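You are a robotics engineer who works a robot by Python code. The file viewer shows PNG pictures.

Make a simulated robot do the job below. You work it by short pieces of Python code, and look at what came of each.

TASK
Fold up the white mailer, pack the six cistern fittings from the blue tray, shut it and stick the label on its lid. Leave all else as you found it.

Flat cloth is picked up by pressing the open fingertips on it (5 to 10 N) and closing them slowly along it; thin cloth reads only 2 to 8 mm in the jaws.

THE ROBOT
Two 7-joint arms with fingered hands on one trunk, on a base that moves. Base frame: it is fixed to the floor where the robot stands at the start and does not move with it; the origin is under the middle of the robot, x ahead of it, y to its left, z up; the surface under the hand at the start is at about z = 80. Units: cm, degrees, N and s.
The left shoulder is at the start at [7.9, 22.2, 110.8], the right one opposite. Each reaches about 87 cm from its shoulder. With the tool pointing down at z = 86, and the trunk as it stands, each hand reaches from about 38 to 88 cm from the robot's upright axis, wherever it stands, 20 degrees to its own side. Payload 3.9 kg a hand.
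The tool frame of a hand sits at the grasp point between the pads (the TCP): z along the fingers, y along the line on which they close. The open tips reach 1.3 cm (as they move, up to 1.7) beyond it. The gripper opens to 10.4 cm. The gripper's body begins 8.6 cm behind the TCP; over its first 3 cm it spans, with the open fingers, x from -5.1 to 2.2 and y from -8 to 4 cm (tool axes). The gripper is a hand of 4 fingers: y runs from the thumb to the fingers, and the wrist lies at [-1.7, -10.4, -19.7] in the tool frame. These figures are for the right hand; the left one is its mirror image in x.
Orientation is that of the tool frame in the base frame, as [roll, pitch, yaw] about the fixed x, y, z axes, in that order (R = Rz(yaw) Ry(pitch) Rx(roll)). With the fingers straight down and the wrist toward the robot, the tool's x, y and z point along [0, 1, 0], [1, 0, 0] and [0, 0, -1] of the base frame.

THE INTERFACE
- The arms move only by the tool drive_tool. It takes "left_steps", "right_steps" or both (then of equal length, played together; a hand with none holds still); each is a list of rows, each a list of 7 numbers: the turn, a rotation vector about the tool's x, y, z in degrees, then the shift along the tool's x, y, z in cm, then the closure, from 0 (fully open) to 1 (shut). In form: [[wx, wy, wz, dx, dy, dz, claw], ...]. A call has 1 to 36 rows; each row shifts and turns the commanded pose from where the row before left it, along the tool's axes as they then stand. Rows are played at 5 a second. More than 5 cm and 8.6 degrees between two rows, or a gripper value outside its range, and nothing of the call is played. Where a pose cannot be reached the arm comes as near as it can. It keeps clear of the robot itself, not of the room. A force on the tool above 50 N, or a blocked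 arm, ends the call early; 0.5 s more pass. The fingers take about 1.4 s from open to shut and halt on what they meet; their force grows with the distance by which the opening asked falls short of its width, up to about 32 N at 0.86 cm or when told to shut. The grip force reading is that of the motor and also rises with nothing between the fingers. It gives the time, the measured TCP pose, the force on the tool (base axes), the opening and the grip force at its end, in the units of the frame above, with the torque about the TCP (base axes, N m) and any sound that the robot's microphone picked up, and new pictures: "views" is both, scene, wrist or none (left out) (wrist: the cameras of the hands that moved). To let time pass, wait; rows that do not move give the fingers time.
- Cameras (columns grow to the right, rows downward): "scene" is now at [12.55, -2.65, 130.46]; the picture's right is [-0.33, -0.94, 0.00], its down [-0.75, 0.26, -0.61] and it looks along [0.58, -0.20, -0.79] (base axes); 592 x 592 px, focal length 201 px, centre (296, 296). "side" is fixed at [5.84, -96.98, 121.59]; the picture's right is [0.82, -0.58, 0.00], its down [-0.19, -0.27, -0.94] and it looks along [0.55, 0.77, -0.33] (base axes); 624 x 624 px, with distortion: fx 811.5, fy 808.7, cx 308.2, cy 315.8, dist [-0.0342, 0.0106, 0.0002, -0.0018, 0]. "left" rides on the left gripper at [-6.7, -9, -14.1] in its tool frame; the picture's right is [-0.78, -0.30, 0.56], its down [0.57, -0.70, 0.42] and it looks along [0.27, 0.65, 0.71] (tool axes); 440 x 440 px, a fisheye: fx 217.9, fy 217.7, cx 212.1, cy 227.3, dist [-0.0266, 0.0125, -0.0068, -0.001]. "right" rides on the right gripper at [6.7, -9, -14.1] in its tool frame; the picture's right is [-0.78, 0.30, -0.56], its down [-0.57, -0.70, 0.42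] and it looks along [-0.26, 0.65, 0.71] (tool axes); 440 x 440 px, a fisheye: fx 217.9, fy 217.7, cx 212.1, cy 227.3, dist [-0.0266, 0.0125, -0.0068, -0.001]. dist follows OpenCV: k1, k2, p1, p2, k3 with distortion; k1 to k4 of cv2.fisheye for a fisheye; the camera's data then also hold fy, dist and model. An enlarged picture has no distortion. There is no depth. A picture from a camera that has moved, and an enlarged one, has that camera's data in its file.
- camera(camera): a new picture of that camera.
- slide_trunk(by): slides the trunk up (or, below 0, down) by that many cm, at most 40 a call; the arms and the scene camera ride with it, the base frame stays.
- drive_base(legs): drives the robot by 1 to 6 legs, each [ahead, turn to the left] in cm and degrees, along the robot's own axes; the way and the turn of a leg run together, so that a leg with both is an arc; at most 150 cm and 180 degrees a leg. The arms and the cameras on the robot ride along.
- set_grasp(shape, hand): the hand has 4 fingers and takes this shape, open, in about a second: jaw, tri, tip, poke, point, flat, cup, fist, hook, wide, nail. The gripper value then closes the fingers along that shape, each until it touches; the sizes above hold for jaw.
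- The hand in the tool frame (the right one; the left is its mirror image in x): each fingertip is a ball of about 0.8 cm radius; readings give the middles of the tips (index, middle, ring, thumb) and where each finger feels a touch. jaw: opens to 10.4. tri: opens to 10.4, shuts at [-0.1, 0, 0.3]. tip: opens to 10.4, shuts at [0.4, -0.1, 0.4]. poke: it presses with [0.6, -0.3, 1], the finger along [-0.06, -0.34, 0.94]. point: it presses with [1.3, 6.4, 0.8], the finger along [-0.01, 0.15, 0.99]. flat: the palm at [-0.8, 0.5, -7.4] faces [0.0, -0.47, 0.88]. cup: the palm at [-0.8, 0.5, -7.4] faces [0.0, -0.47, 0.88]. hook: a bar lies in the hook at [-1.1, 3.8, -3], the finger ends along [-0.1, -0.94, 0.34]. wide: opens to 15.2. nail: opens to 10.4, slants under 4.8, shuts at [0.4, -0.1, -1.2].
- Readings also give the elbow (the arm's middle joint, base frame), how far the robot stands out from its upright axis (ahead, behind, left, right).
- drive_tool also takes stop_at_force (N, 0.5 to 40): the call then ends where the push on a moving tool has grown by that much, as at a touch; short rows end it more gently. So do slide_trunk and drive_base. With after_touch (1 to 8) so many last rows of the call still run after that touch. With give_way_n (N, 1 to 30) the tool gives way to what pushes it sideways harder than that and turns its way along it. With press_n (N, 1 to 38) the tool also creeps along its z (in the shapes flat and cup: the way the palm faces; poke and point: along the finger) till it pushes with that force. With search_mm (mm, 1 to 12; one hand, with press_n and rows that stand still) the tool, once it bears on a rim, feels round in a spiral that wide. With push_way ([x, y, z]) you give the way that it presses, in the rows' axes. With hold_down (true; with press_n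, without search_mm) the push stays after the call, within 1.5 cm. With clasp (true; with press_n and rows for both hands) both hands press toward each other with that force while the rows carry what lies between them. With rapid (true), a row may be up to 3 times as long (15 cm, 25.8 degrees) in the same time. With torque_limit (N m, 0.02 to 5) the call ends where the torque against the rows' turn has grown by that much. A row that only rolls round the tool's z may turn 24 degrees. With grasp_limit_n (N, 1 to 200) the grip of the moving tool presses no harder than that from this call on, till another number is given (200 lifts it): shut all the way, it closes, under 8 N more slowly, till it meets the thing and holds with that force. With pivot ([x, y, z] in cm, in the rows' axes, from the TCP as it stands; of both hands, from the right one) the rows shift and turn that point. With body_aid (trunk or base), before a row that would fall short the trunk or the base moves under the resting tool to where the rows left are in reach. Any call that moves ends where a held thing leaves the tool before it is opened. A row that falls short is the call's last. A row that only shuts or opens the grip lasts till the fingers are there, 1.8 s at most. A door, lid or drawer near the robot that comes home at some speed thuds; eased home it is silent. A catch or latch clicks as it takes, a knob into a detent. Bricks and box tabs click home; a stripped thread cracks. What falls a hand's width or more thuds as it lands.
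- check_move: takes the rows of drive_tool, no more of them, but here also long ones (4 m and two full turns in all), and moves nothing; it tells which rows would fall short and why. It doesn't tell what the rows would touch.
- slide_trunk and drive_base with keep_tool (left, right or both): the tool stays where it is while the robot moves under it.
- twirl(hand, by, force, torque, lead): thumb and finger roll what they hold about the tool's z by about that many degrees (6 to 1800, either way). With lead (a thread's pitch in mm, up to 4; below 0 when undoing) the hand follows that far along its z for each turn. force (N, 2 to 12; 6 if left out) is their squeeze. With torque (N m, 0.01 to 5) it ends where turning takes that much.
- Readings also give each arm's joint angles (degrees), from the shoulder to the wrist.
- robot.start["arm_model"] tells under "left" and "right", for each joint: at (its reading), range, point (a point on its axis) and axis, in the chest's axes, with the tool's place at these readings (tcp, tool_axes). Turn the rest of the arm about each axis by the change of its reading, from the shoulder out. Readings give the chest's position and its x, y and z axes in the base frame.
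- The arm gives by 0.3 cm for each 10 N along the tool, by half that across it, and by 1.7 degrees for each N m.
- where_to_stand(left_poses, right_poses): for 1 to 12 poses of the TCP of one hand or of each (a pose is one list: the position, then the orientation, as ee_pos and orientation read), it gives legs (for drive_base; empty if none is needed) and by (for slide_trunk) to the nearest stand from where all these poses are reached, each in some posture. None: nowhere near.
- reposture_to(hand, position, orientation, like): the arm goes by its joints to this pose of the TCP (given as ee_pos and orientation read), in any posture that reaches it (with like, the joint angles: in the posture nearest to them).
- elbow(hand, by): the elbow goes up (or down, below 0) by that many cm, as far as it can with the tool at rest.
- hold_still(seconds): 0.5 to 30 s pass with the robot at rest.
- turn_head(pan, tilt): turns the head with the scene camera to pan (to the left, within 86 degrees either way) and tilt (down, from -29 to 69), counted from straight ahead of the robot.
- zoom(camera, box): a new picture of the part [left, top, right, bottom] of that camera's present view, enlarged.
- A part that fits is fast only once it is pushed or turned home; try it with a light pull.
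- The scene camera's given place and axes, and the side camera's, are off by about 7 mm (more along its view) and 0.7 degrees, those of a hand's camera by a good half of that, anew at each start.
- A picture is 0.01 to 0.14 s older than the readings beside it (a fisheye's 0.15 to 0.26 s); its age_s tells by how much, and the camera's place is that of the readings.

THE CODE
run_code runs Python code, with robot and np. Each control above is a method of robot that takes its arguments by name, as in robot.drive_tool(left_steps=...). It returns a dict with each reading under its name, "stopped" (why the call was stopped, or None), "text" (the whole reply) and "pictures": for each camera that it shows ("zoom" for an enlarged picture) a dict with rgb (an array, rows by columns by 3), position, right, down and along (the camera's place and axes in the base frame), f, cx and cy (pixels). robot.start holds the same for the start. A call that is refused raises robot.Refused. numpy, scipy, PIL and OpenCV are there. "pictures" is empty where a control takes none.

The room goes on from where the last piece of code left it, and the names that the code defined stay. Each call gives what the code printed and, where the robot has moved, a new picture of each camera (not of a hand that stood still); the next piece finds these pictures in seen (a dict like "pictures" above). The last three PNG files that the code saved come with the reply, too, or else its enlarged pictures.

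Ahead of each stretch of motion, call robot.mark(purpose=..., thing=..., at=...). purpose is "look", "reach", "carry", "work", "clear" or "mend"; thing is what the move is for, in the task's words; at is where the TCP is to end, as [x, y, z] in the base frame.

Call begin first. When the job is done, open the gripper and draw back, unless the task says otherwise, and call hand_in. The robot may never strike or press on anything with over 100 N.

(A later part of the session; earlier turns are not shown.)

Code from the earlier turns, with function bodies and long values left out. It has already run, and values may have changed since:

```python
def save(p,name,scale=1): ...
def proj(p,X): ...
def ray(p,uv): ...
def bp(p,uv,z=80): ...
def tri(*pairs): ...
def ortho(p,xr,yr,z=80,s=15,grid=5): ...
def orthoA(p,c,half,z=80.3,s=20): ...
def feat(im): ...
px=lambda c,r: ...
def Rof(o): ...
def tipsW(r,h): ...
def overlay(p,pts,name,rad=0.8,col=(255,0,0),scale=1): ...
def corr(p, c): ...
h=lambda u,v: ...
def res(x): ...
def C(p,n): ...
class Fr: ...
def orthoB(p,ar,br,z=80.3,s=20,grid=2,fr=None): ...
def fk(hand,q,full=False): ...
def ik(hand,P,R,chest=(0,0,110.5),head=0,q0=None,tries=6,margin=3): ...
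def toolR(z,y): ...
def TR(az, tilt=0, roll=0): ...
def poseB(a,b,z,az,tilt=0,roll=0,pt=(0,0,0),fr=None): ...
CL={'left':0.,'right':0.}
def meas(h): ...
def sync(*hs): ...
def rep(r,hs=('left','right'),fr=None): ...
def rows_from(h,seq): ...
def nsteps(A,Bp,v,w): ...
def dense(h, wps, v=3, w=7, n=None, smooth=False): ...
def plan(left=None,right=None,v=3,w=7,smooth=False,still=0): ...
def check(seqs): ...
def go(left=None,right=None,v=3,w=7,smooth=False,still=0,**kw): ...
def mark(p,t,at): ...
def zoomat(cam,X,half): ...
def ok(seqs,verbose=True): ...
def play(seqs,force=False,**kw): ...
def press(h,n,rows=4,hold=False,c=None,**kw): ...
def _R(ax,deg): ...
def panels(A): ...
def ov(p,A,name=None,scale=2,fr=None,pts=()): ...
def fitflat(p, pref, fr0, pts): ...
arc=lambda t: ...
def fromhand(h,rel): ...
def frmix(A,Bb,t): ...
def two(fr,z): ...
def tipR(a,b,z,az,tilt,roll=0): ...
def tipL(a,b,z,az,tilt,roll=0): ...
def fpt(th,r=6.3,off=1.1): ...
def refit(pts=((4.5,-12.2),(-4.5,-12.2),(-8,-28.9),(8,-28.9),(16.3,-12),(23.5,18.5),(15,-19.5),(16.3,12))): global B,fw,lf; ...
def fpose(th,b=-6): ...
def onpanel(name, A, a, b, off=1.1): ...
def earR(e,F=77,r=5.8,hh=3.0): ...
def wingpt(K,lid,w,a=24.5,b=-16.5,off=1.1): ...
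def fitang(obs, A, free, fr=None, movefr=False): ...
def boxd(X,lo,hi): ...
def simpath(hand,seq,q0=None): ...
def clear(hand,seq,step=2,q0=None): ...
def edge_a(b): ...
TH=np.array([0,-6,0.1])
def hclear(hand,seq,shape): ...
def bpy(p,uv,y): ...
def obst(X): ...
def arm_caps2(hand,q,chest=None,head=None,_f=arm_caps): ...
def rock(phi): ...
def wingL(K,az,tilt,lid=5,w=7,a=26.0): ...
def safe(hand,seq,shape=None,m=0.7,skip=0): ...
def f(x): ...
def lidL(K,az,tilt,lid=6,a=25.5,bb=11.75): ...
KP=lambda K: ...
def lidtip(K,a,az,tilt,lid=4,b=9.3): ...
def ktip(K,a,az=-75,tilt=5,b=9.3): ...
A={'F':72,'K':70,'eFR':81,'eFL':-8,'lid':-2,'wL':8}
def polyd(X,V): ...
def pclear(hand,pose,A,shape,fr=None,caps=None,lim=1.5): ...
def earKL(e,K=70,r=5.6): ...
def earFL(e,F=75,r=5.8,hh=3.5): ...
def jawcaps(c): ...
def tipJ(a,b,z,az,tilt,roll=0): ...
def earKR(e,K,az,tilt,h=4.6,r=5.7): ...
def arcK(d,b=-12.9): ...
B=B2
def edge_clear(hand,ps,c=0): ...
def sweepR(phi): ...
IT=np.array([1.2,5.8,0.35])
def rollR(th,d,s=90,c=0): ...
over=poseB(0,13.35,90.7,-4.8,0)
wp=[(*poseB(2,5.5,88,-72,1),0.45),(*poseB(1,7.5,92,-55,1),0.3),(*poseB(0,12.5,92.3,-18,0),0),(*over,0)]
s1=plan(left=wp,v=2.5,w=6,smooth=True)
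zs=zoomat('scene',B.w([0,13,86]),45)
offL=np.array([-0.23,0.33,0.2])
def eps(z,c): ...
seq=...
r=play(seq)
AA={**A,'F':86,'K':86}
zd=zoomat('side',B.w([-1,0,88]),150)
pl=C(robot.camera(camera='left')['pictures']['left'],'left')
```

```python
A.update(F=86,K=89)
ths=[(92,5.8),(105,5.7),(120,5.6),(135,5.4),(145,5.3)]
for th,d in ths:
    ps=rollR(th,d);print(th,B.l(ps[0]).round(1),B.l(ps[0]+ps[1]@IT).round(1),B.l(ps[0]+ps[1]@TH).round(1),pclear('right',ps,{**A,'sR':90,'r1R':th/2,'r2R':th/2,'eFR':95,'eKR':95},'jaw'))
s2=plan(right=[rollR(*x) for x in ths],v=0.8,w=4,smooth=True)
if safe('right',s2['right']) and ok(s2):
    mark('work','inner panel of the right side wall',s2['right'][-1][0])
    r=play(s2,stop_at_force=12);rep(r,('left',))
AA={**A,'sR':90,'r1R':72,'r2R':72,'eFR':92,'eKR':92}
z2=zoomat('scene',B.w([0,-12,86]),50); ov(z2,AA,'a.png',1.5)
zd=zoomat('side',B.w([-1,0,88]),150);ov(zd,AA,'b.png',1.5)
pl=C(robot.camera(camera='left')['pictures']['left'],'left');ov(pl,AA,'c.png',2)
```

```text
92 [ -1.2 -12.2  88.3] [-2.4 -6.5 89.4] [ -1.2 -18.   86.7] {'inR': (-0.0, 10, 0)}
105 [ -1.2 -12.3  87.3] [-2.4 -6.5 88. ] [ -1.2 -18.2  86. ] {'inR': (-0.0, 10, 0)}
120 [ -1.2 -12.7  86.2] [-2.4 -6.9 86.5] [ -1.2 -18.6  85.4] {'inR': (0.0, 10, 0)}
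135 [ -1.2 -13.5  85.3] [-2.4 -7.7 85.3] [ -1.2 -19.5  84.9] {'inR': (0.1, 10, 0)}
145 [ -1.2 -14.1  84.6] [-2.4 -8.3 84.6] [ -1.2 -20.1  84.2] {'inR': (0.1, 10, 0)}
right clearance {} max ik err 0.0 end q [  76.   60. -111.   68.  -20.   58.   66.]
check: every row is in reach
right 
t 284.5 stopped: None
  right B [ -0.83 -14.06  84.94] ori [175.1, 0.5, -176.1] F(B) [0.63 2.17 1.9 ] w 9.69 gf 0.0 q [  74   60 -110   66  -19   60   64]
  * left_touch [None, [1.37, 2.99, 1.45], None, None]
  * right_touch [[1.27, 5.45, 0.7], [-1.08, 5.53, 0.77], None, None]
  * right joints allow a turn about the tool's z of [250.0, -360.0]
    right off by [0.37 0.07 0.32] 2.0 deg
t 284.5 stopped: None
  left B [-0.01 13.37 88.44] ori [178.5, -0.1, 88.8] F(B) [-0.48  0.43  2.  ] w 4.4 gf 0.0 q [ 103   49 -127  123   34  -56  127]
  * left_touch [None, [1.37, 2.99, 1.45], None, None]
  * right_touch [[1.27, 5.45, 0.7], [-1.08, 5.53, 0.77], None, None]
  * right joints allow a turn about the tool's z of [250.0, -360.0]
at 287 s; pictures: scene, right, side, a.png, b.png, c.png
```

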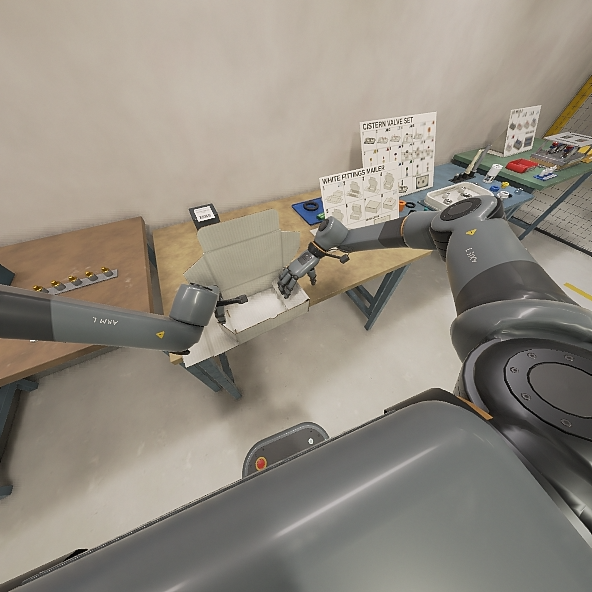

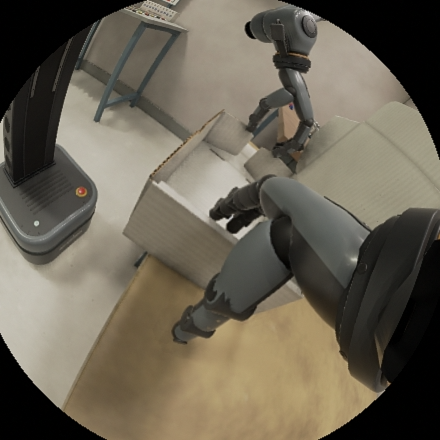

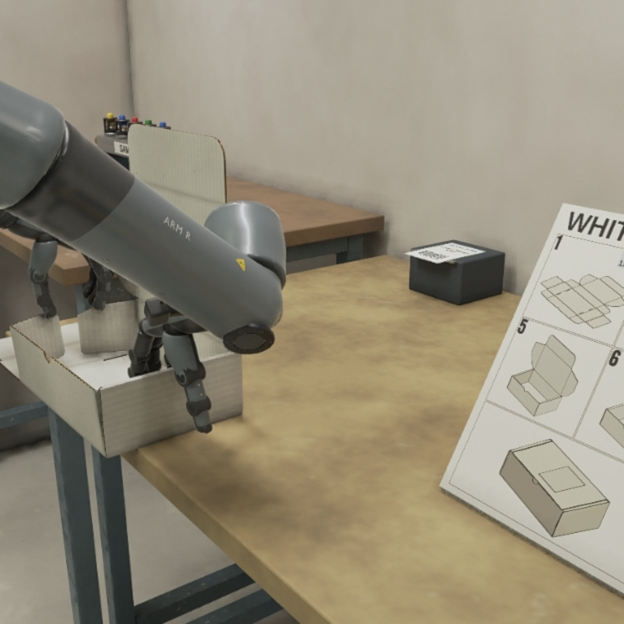

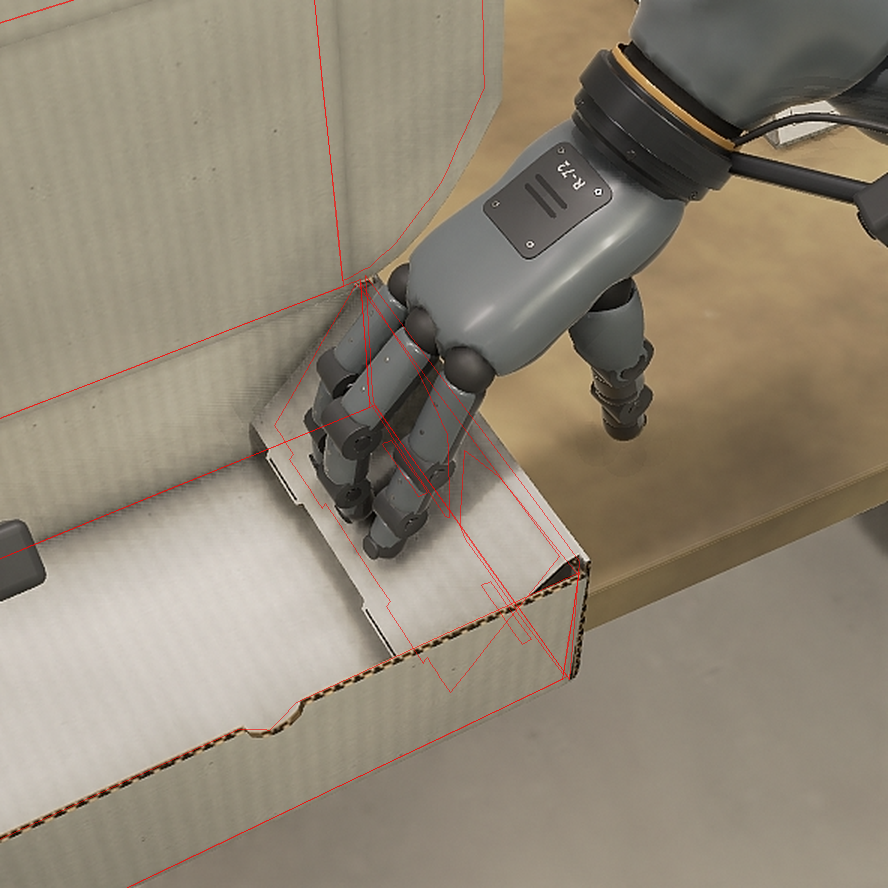

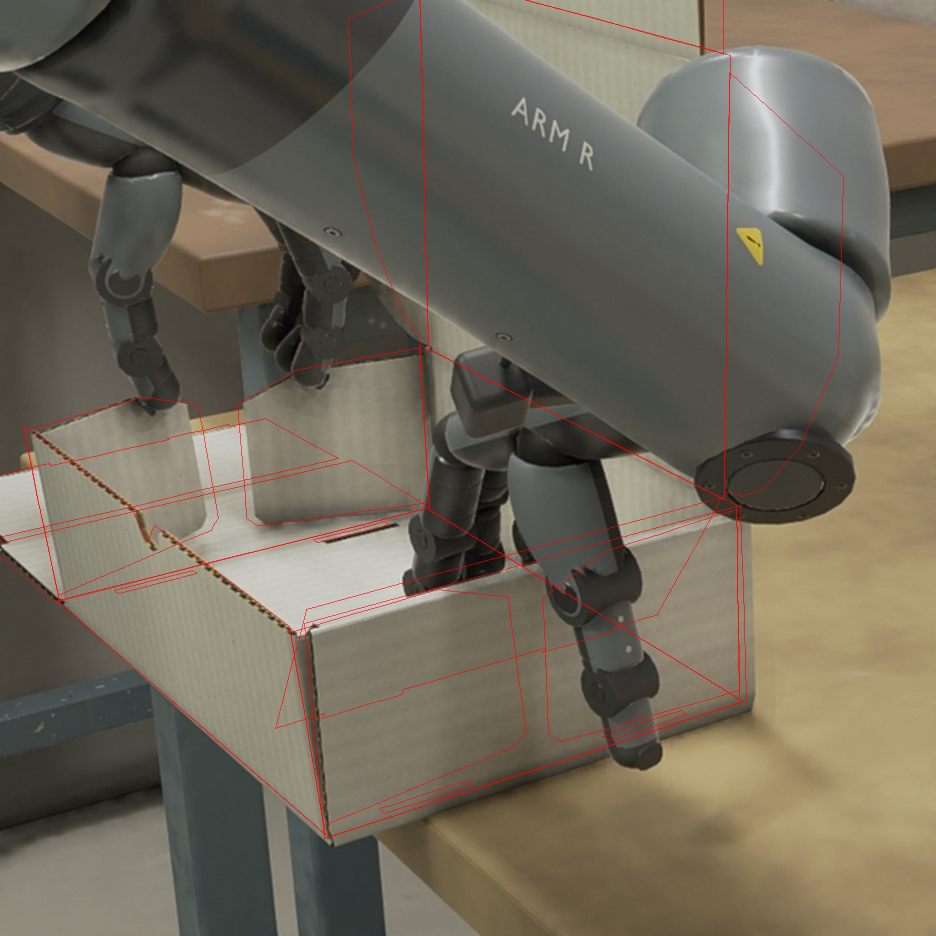

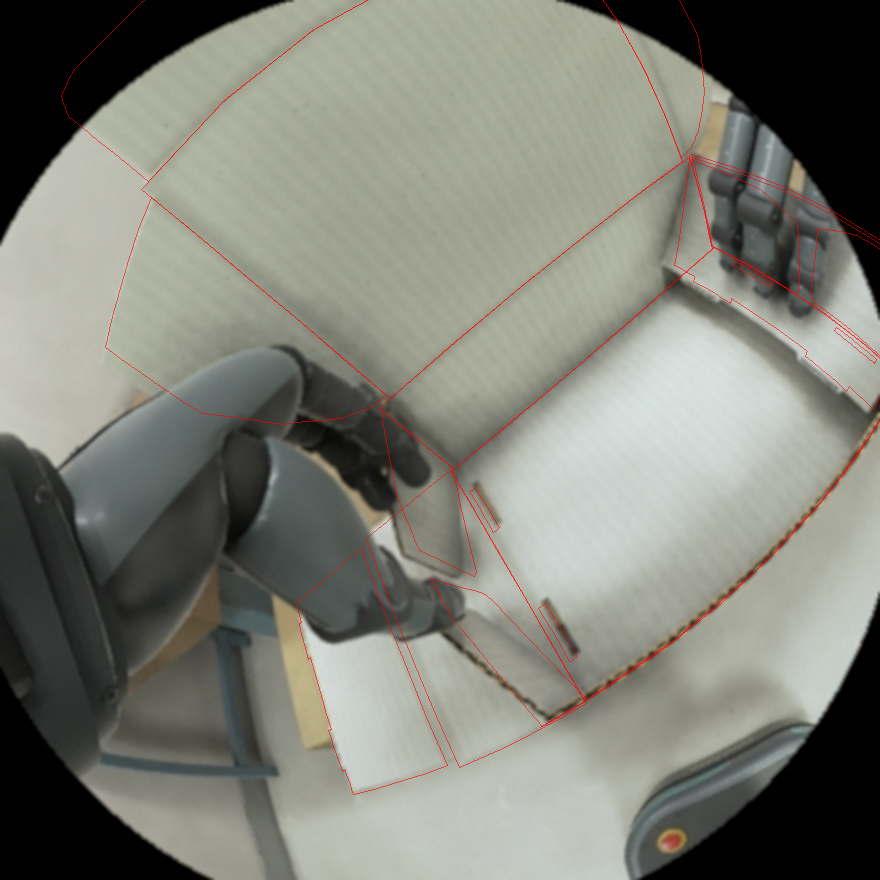

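```python
def pinchR(b,z,c): return (*poseB(-1.2,b,z,90,2),c)
seq={'right':[pinchR(-13.95,84.4,0.12),pinchR(-13.8,84.1,0.26),pinchR(-13.6,83.85,0.4),pinchR(-13.4,83.6,0.54),pinchR(-13.2,83.4,0.66),pinchR(-13.05,83.25,0.78),pinchR(-12.95,83.1,0.88),pinchR(-12.9,82.95,1),pinchR(-12.9,82.8,1),pinchR(-12.9,82.8,1),pinchR(-12.9,82.8,1)]}
mark('work','tabs of the right side wall',seq['right'][-1][0])
r=play(seq);rep(r,('left',));print(r['right_fingertips'])
print([l for l in r['text'].split('\n') if 'sound' in l.lower() or 'click' in l.lower()])
AA={**A,'sR':90,'r1R':90,'r2R':90,'eFR':90,'eKR':90}
z2=zoomat('scene',B.w([0,-12,86]),50); save(z2,'a.png',1.5)
zd=zoomat('side',B.w([-1,0,88]),150);ov(zd,AA,'b.png',1.5)
pl=C(robot.camera(camera='left')['pictures']['left'],'left');ov(pl,AA,'c.png',2)
```

```text
t 290.9 stopped: None
  right B [ -0.96 -12.9   83.25] ori [176.2, 0.4, -176.1] F(B) [-0.19  0.11  0.1 ] w 4.47 gf 10.3 q [  74   58 -110   67  -20   57   65]
  * left_mean force [0.16, -0.19, 0.0]
  * right_mean force [0.01, 0.37, 0.79]
  * right_touch [[0.91, 2.59, 0.79], [-1.1, 2.54, 0.62], None, [-0.02, -1.84, 0.26]]
  * right joints allow a turn about the tool's z of [240.0, -360.0]
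    right off by [0.24 0.   0.45] 1.9 deg
t 290.9 stopped: None
  left B [ 0.06 13.27 88.44] ori [178.6, 0.0, 88.6] F(B) [-0.1   0.01 -0.4 ] w 4.46 gf 0.0 q [ 103   49 -127  123   34  -56  127]
  * left_mean force [0.16, -0.19, 0.0]
  * right_mean force [0.01, 0.37, 0.79]
  * right_touch [[0.91, 2.59, 0.79], [-1.1, 2.54, 0.62], None, [-0.02, -1.84, 0.26]]
  * right joints allow a turn about the tool's z of [240.0, -360.0]
[[0.93, 3.2, 0.35], [-1.06, 3.19, 0.36], [-3.29, 3.9, -0.01], [0.09, -2.62, 0.27]]
[]
at 292 s; pictures: scene, right, side, a.png, b.png, c.png
```

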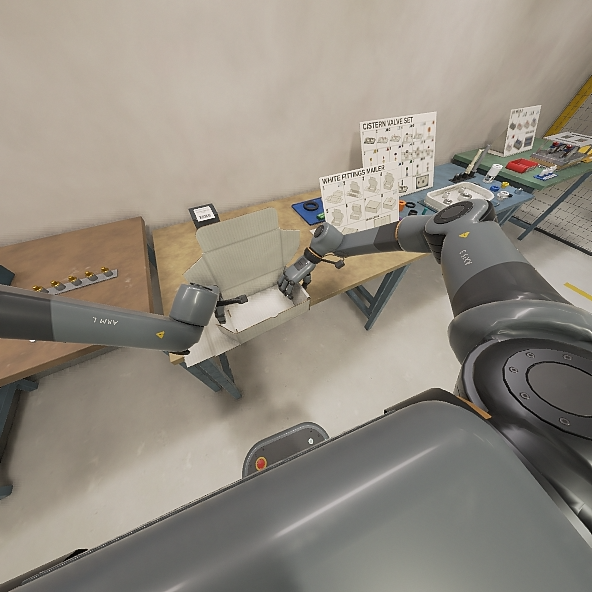

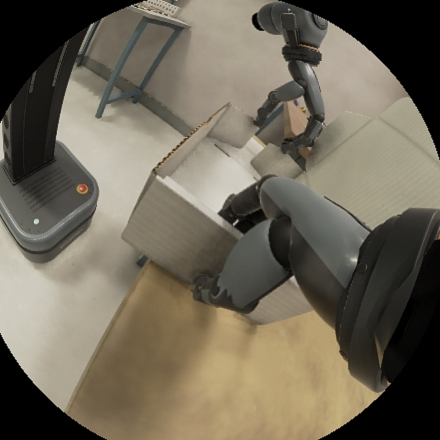

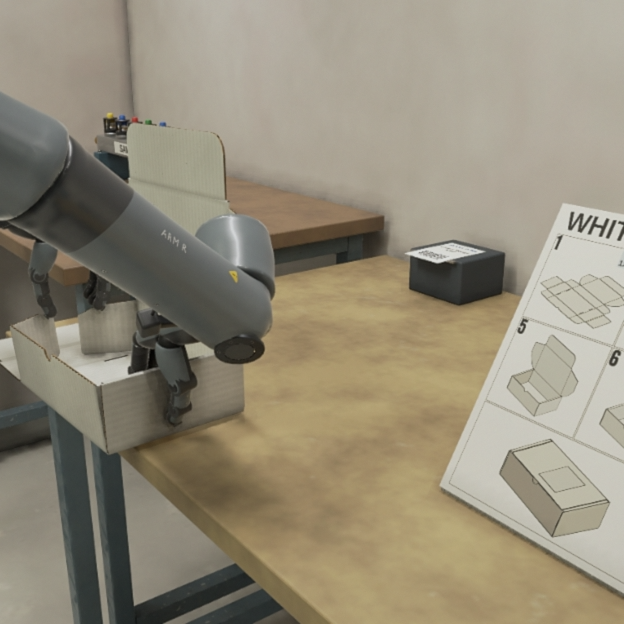

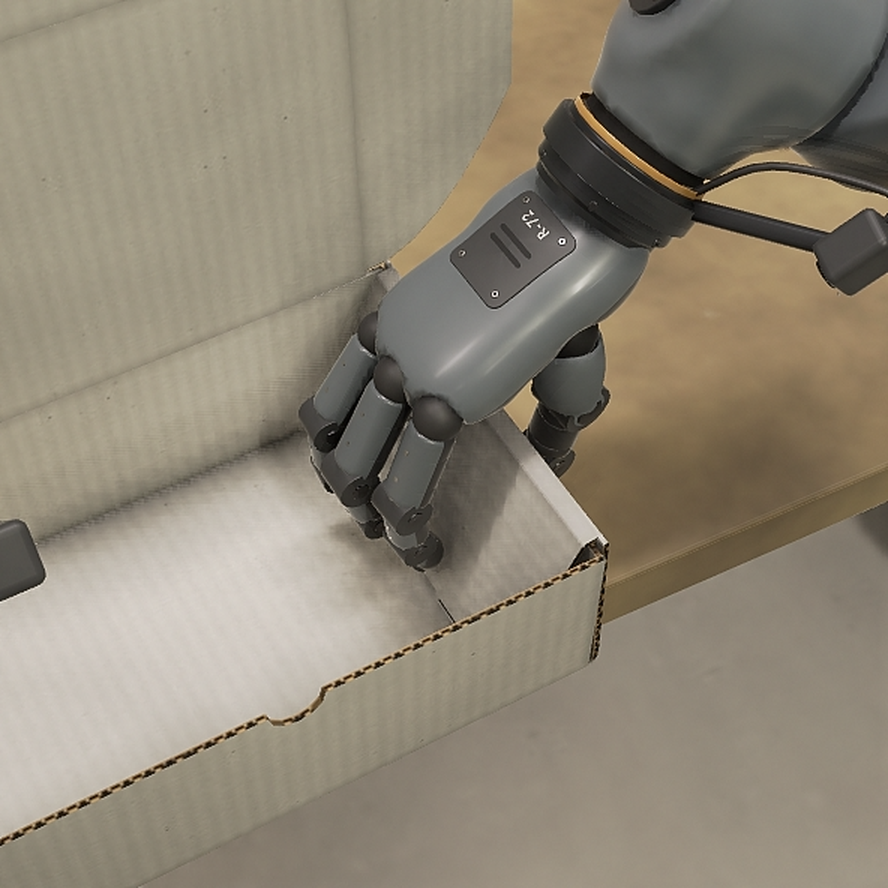

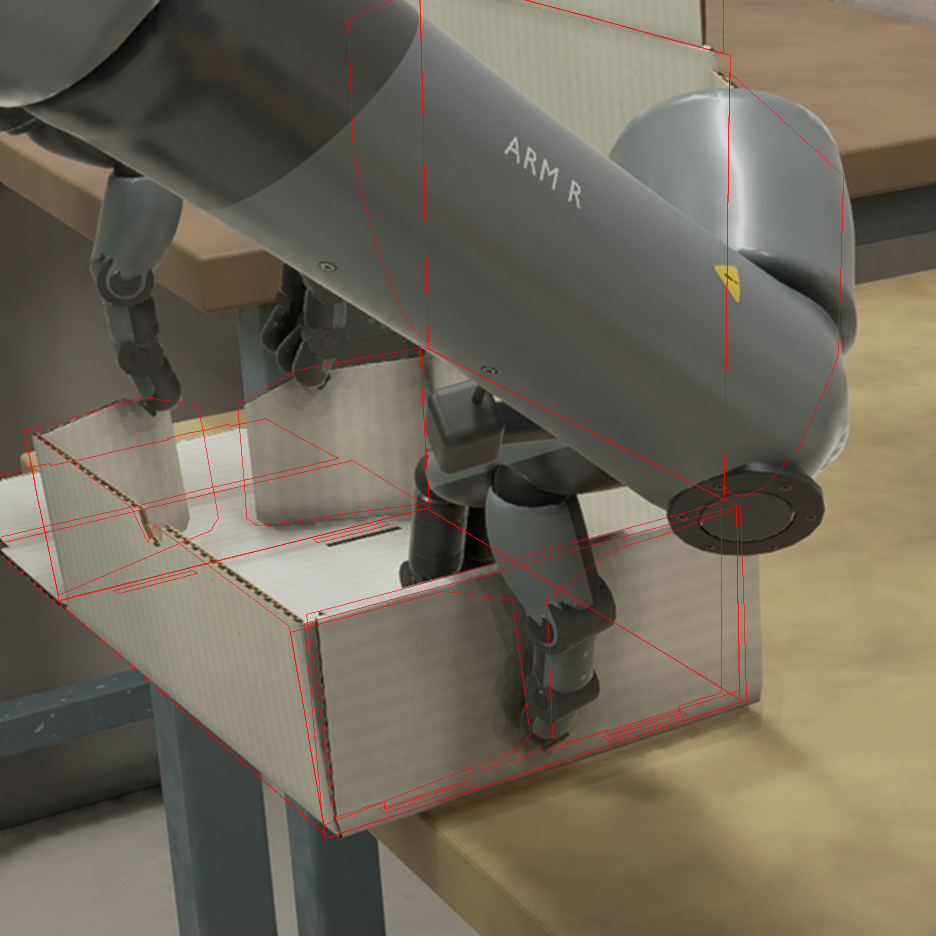

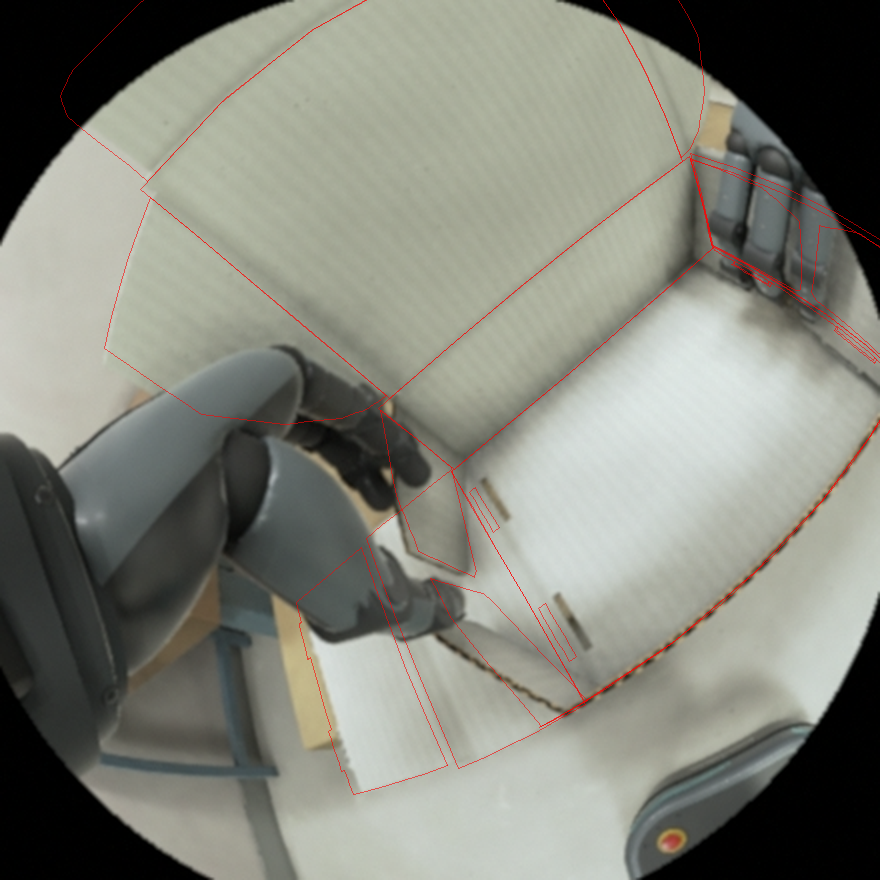

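```python
print(r['text'][:1500])
zd=zoomat('side',B.w([-8.4,-13,86]),45);save(zd,'a.png',1.3)
z2=zoomat('scene',B.w([-7,-12,87]),22); save(z2,'b.png',1.3)
pr=robot.camera(camera='right');print(pr['text'][:300]);save(pr['pictures']['right'],'c.png',2)
```

```text
time_s: 290.9
left_ee_pos: [38.45, 3.3, 88.44]
left_orientation: [178.6, 0.0, 88.6]
left_force: [-0.1, 0.0, -0.4]
left_mean force: [0.16, -0.19, 0.0]
left_torque: [-0.02, 0.02, 0.0]
left_grip_width: 4.46
left_finger_force: 0.0
left_shape: jaw
left_fingertips: [[-1.0, 3.01, 0.4], [1.09, 3.1, 0.4], [3.2, 3.06, 0.01], [-0.02, -3.09, 0.28]]
left_joint angles: [102.8, 49.1, -127.3, 123.0, 34.5, -56.3, 127.3]
left_elbow: [23.07, 31.88, 130.49]
right_ee_pos: [38.98, -22.88, 83.25]
right_orientation: [176.2, 0.4, -176.1]
right_force: [-0.2, 0.1, 0.1]
right_mean force: [0.01, 0.37, 0.79]
right_torque: [0.03, -0.01, 0.0]
right_grip_width: 4.47
right_finger_force: 10.3
right_shape: jaw
right_fingertips: [[0.93, 3.2, 0.35], [-1.06, 3.19, 0.36], [-3.29, 3.9, -0.01], [0.09, -2.62, 0.27]]
right_touch: [[0.91, 2.59, 0.79], [-1.1, 2.54, 0.62], -, [-0.02, -1.84, 0.26]]
right_joint angles: [73.6, 57.9, -110.1, 66.9, -19.6, 56.9, 64.9]
right_elbow: [12.01, -40.59, 119.35]
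right joints allow a turn about the tool's z of: [240.0, -360.0]
trunk travel left (down, up): [-65.8, 28.2]
robot x, y, heading: [-14.82, 2.53, -6.3]
stands out: [64.5, 24.3, 40.5, 47.9]
chest position: [-14.89, 2.45, 120.49]
chest axes: [[0.9941, -0.1083, -0.0002], [0.1083, 0.9941, 0.0001], [0.0002, -0.0002, 1.0]]
head pan, tilt: [-19.3, 52.3]
taken
at 292 s; pictures: a.png, b.png, c.png
```

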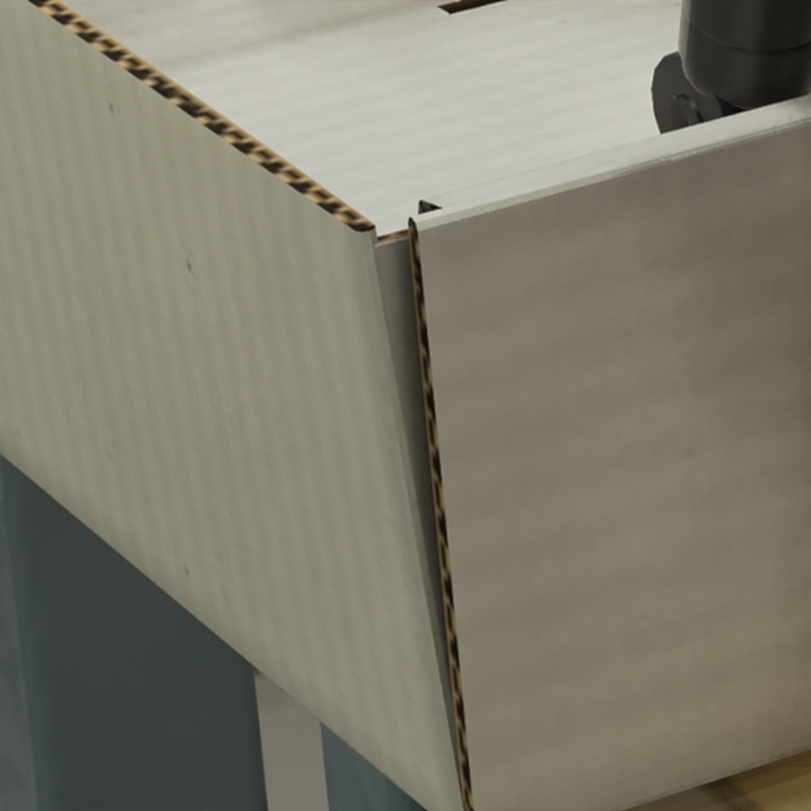

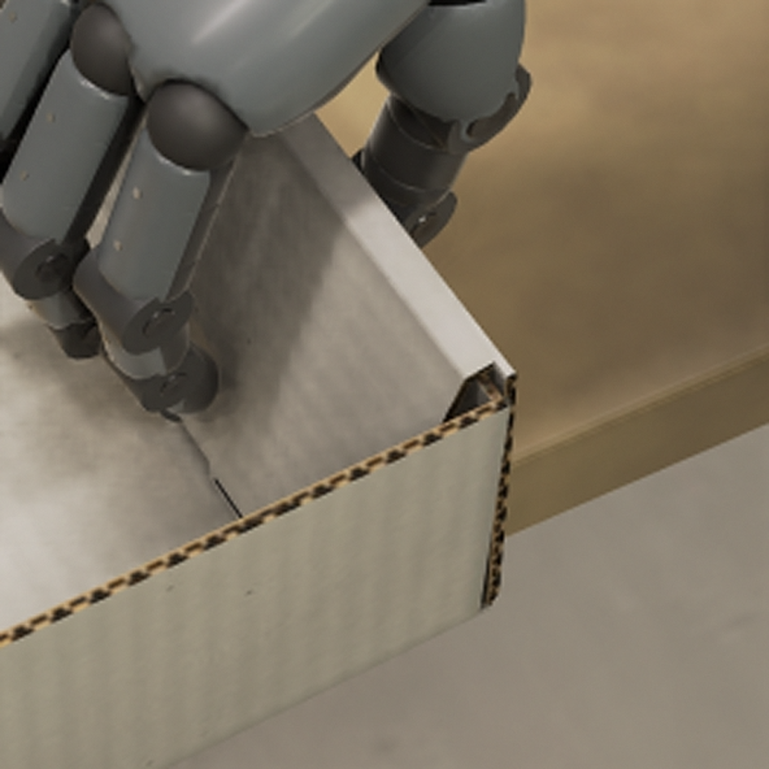

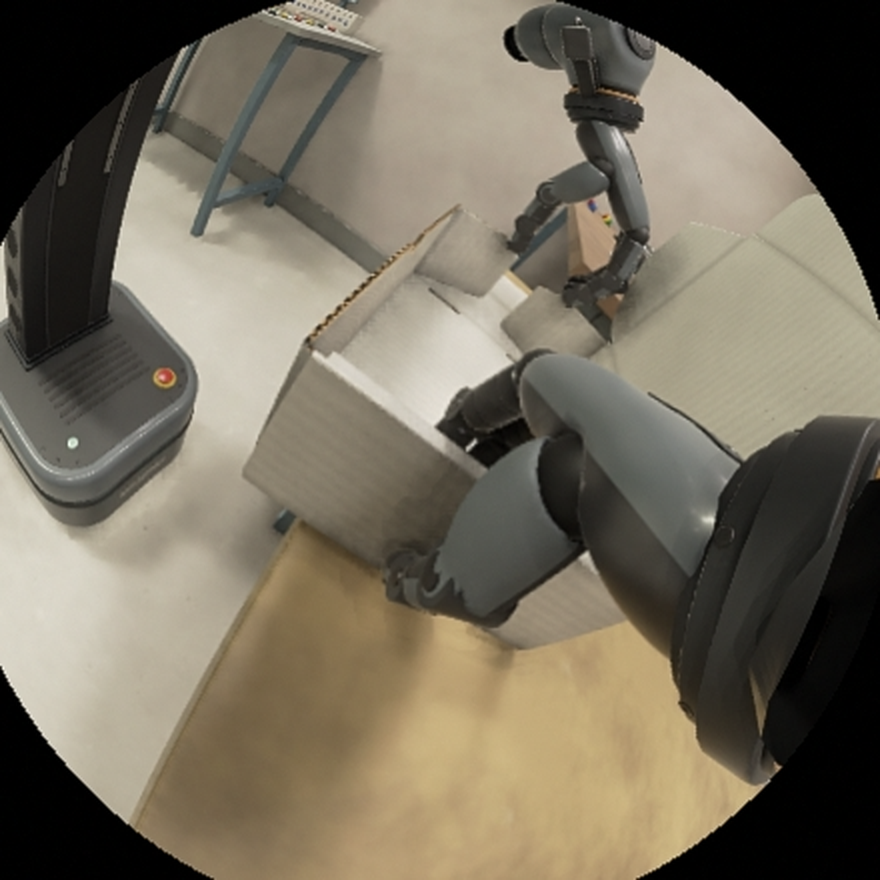

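```python
seq={'right':[pinchR(-12.95,82.6,1),pinchR(-13.0,82.45,1),pinchR(-13.0,82.45,1),pinchR(-13.0,82.45,1),pinchR(-13.0,82.45,1)]}
r=play(seq,grasp_limit_n=40);print(r['right_fingertips'])
print([l for l in r['text'].split('\n') if 'sound' in l.lower() or 'click' in l.lower()])
z2=zoomat('scene',B.w([0,-12,86]),50); save(z2,'a.png',1.5)
```

```text
t 293.0 stopped: None
  right B [ -0.91 -13.02  82.82] ori [176.1, 0.4, -176.1] F(B) [ 0.18 -0.41  0.2 ] w 2.27 gf 26.7 q [  73   58 -110   66  -19   57   64]
  * left_mean force [0.17, 0.29, 0.04]
  * right_mean force [0.23, -0.02, -0.12]
  * right_touch [[0.85, 1.43, 0.4], [-1.13, 1.43, 0.41], None, [-0.02, -0.7, 0.19]]
  * right joints allow a turn about the tool's z of [240.0, -360.0]
    right off by [ 0.29 -0.02  0.37] 2.0 deg
[[0.88, 1.94, 0.3], [-1.09, 1.94, 0.32], [-3.13, 2.15, 0.03], [0.03, -1.29, 0.03]]
[]
at 293 s; pictures: scene, right, side, a.png
```

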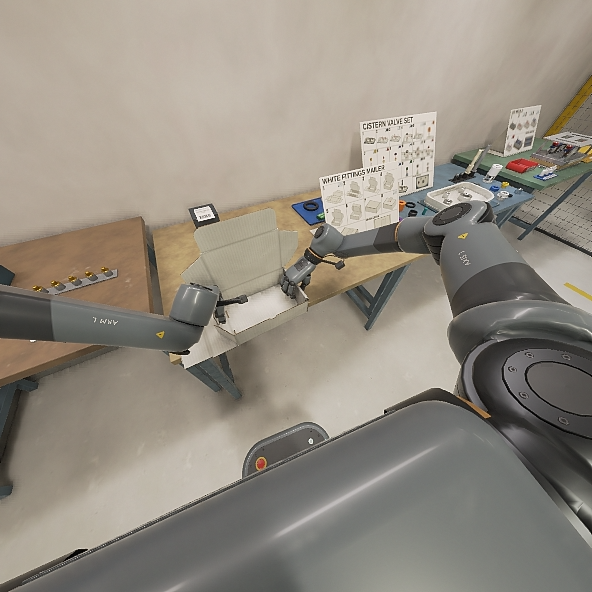

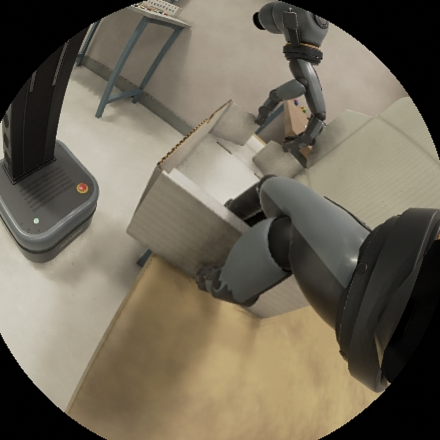

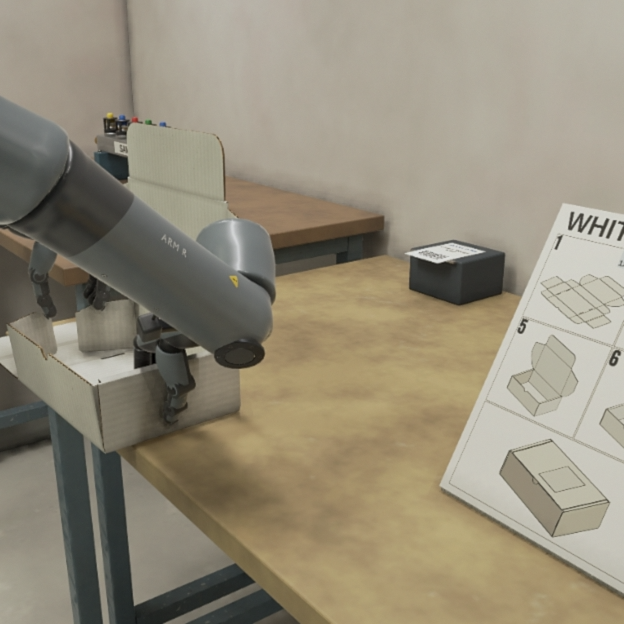

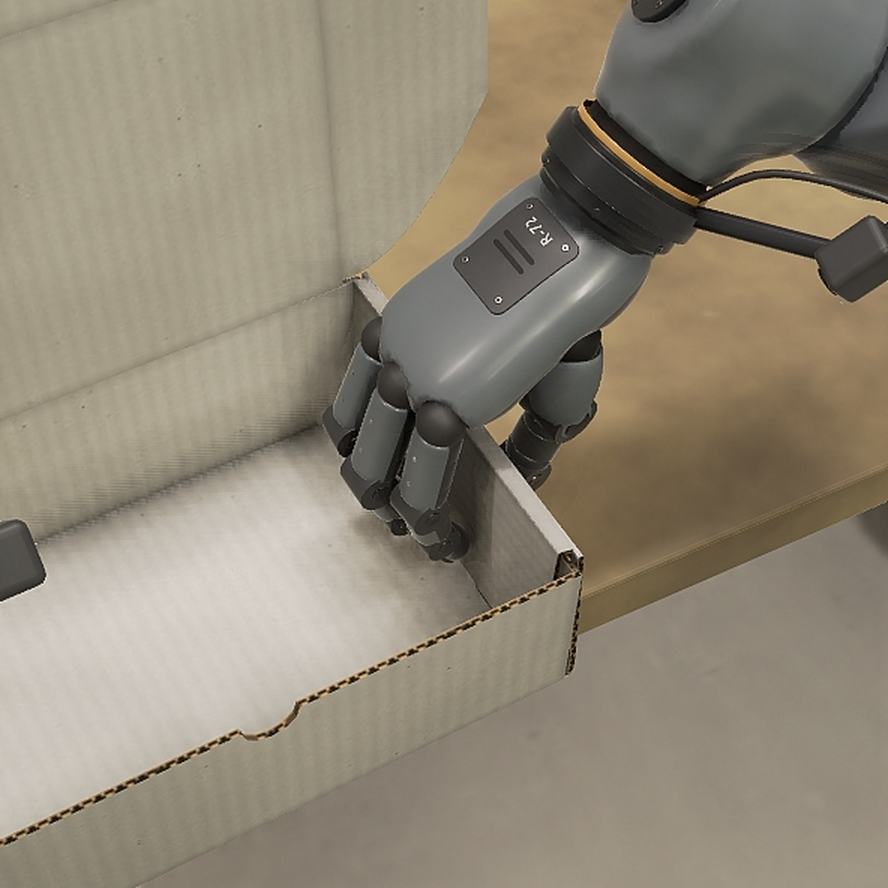

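```python
seq={'right':[pinchR(-13.0,82.3,1),pinchR(-13.0,82.15,1),pinchR(-13.0,82.15,1),pinchR(-13.0,82.15,1),pinchR(-13.0,82.15,1)]}
r=play(seq);print(r['right_fingertips'])
print([l for l in r['text'].split('\n') if 'sound' in l.lower() or 'click' in l.lower()])
z2=zoomat('scene',B.w([0,-12,86]),40); save(z2,'a.png',1.5)
zl=robot.zoom(camera='left',box=[320,60,440,200])['pictures']['zoom'];save(zl,'b.png',1.5)
```

```text
t 294.6 stopped: None
  right B [ -0.94 -12.95  82.67] ori [176.2, 0.4, -175.9] F(B) [0.04 0.6  0.3 ] w 1.16 gf 31.4 q [  73   57 -110   66  -19   57   64]
  * left_mean force [0.14, 0.03, 0.16]
  * right_mean force [-0.21, 0.1, -0.02]
  * right_touch [[0.83, 0.86, 0.31], [-1.09, 0.88, 0.33], [-3.09, 0.86, -0.13], [-0.1, -0.03, 0.13]]
  * right joints allow a turn about the tool's z of [210.0, -360.0]
    right off by [0.26 0.05 0.52] 2.0 deg
[[0.77, 1.44, 0.35], [-1.13, 1.39, 0.31], [-3.1, 1.46, -0.06], [-0.08, -0.55, -0.01]]
[]
at 295 s; pictures: scene, right, side, a.png, b.png
```

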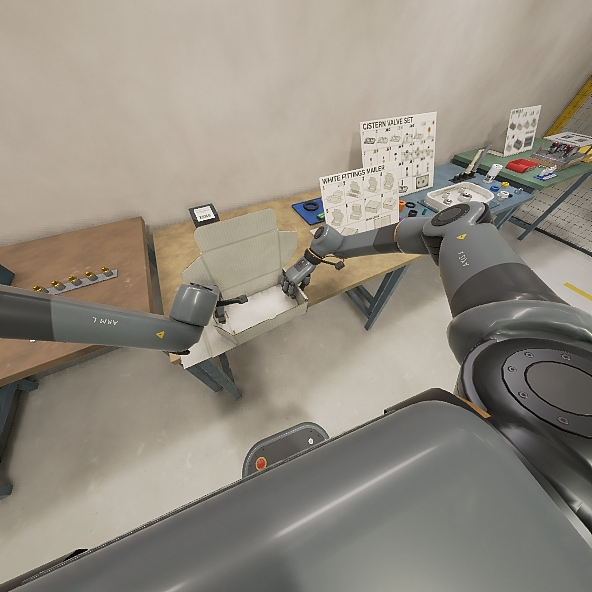

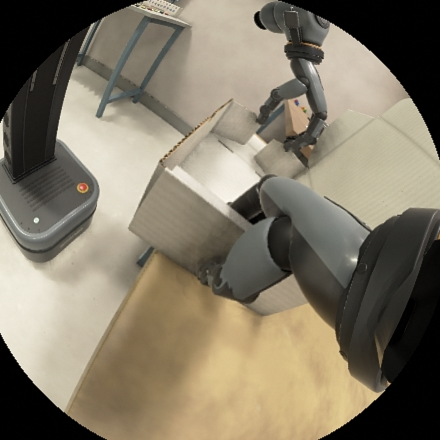

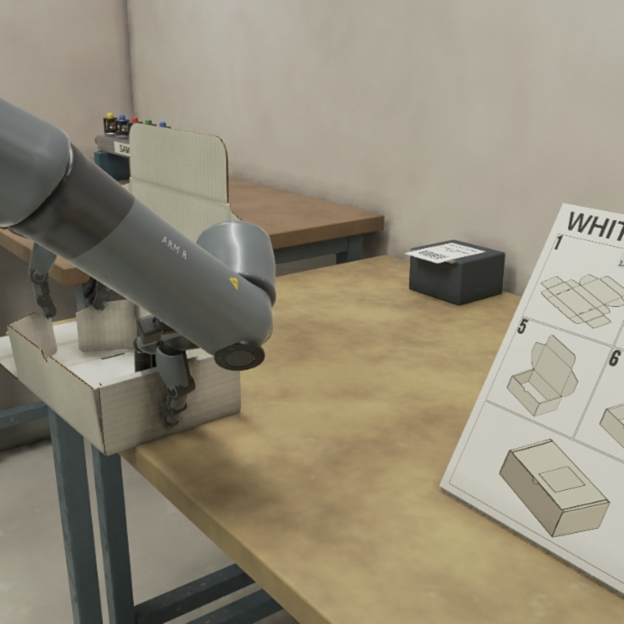

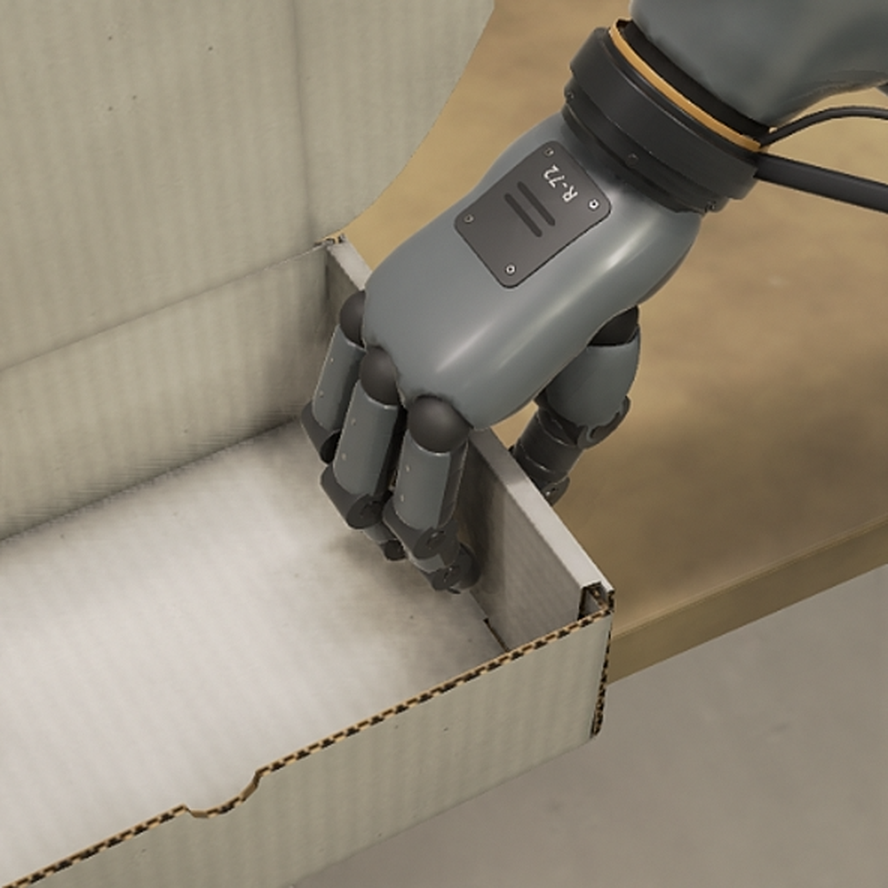

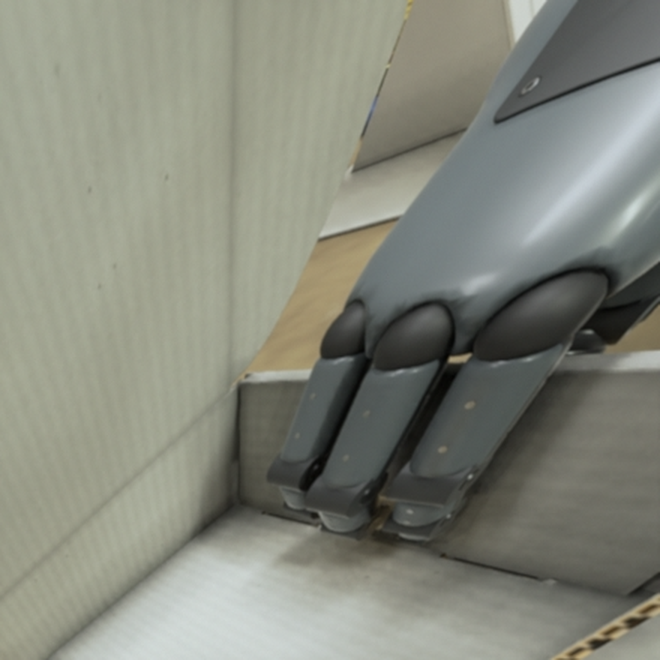

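```python
r=press('right',20,rows=8);print(r['right_fingertips'])
print([l for l in r['text'].split('\n') if 'sound' in l.lower() or 'click' in l.lower() or 'hear' in l.lower()])
z2=zoomat('scene',B.w([0,-12,86]),40); save(z2,'a.png',1.5)
zl=robot.zoom(camera='left',box=[340,110,440,210])['pictures']['zoom'];save(zl,'b.png',1.5)
```

```text
t 296.4 stopped: None
  right B [ -0.87 -12.89  82.51] ori [175.8, 0.9, -176.0] F(B) [-2.69 -4.75 20.1 ] w 1.18 gf 31.7 q [  72   57 -110   65  -19   57   64]
  * left_mean force [0.0, 0.07, -0.13]
  * right_mean force [-2.33, -3.4, 16.3]
  * right_touch [[0.8, 0.91, 0.34], [-1.05, 0.9, 0.33], [-3.12, 0.87, -0.12], [-0.01, -0.01, 0.03]]
  * right joints allow a turn about the tool's z of [210.0, -360.0]
[[0.83, 1.34, 0.29], [-1.13, 1.39, 0.31], [-3.12, 1.34, -0.14], [0.0, -0.63, 0.0]]
[]
at 296 s; pictures: scene, side, a.png, b.png
```

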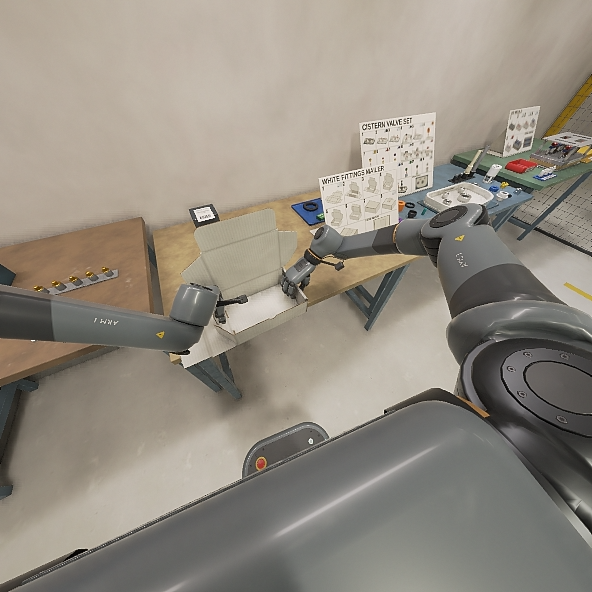

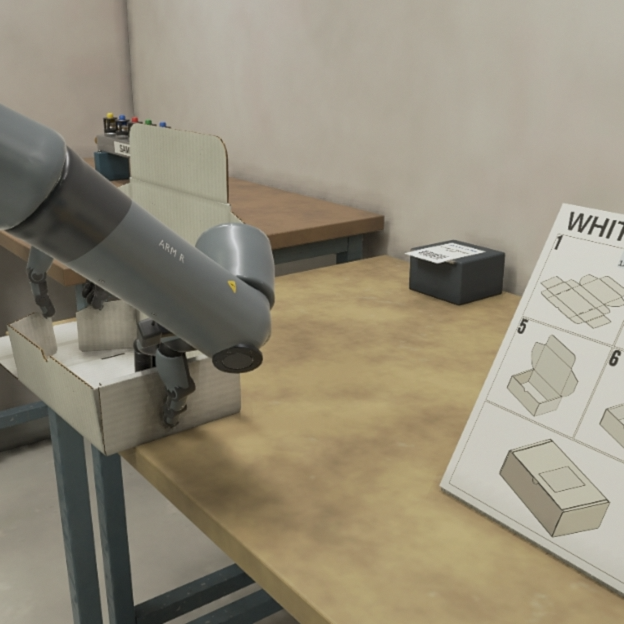

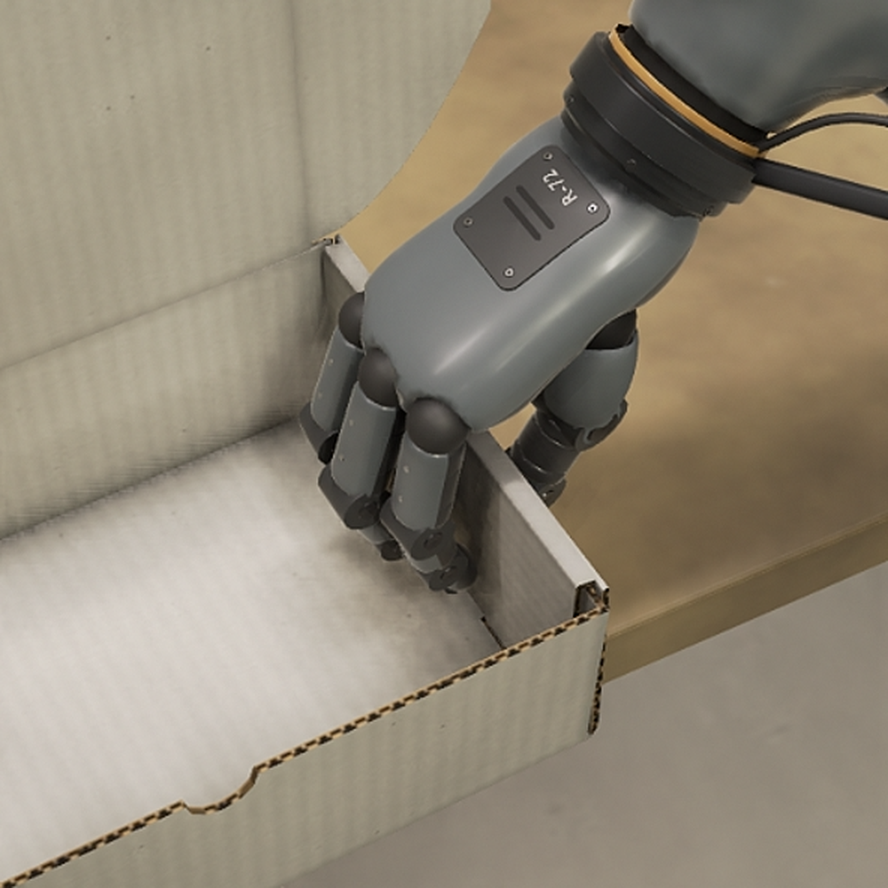

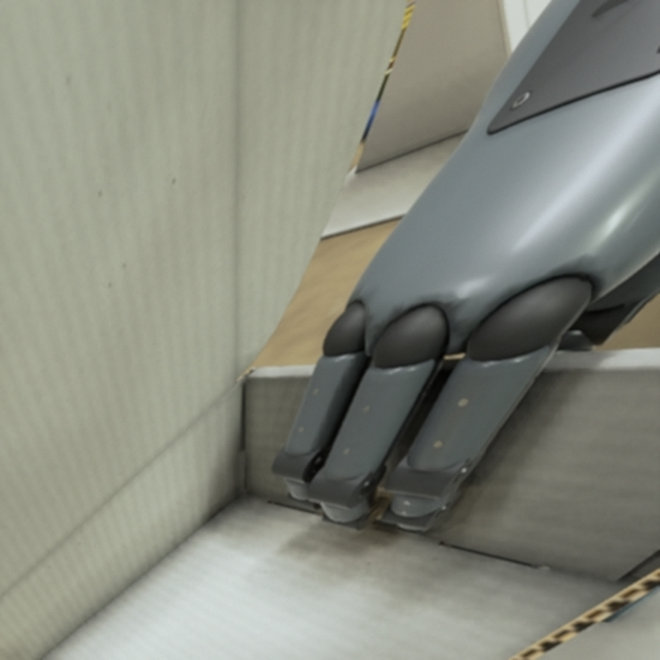

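```python
print([k for k in r if k not in robot.start])
z2=zoomat('scene',B.w([-5,-12,83]),18); save(z2,'a.png',1.5)
zl=robot.zoom(camera='left',box=[385,140,440,205])['pictures']['zoom'];save(zl,'b.png',2)
zd=zoomat('side',B.w([-8.4,-13,85]),55);save(zd,'c.png',1.4)
```

```text
['left_mean force', 'right_mean force', 'right_touch', "right joints allow a turn about the tool's z of"]
at 296 s; pictures: a.png, b.png, c.png
```

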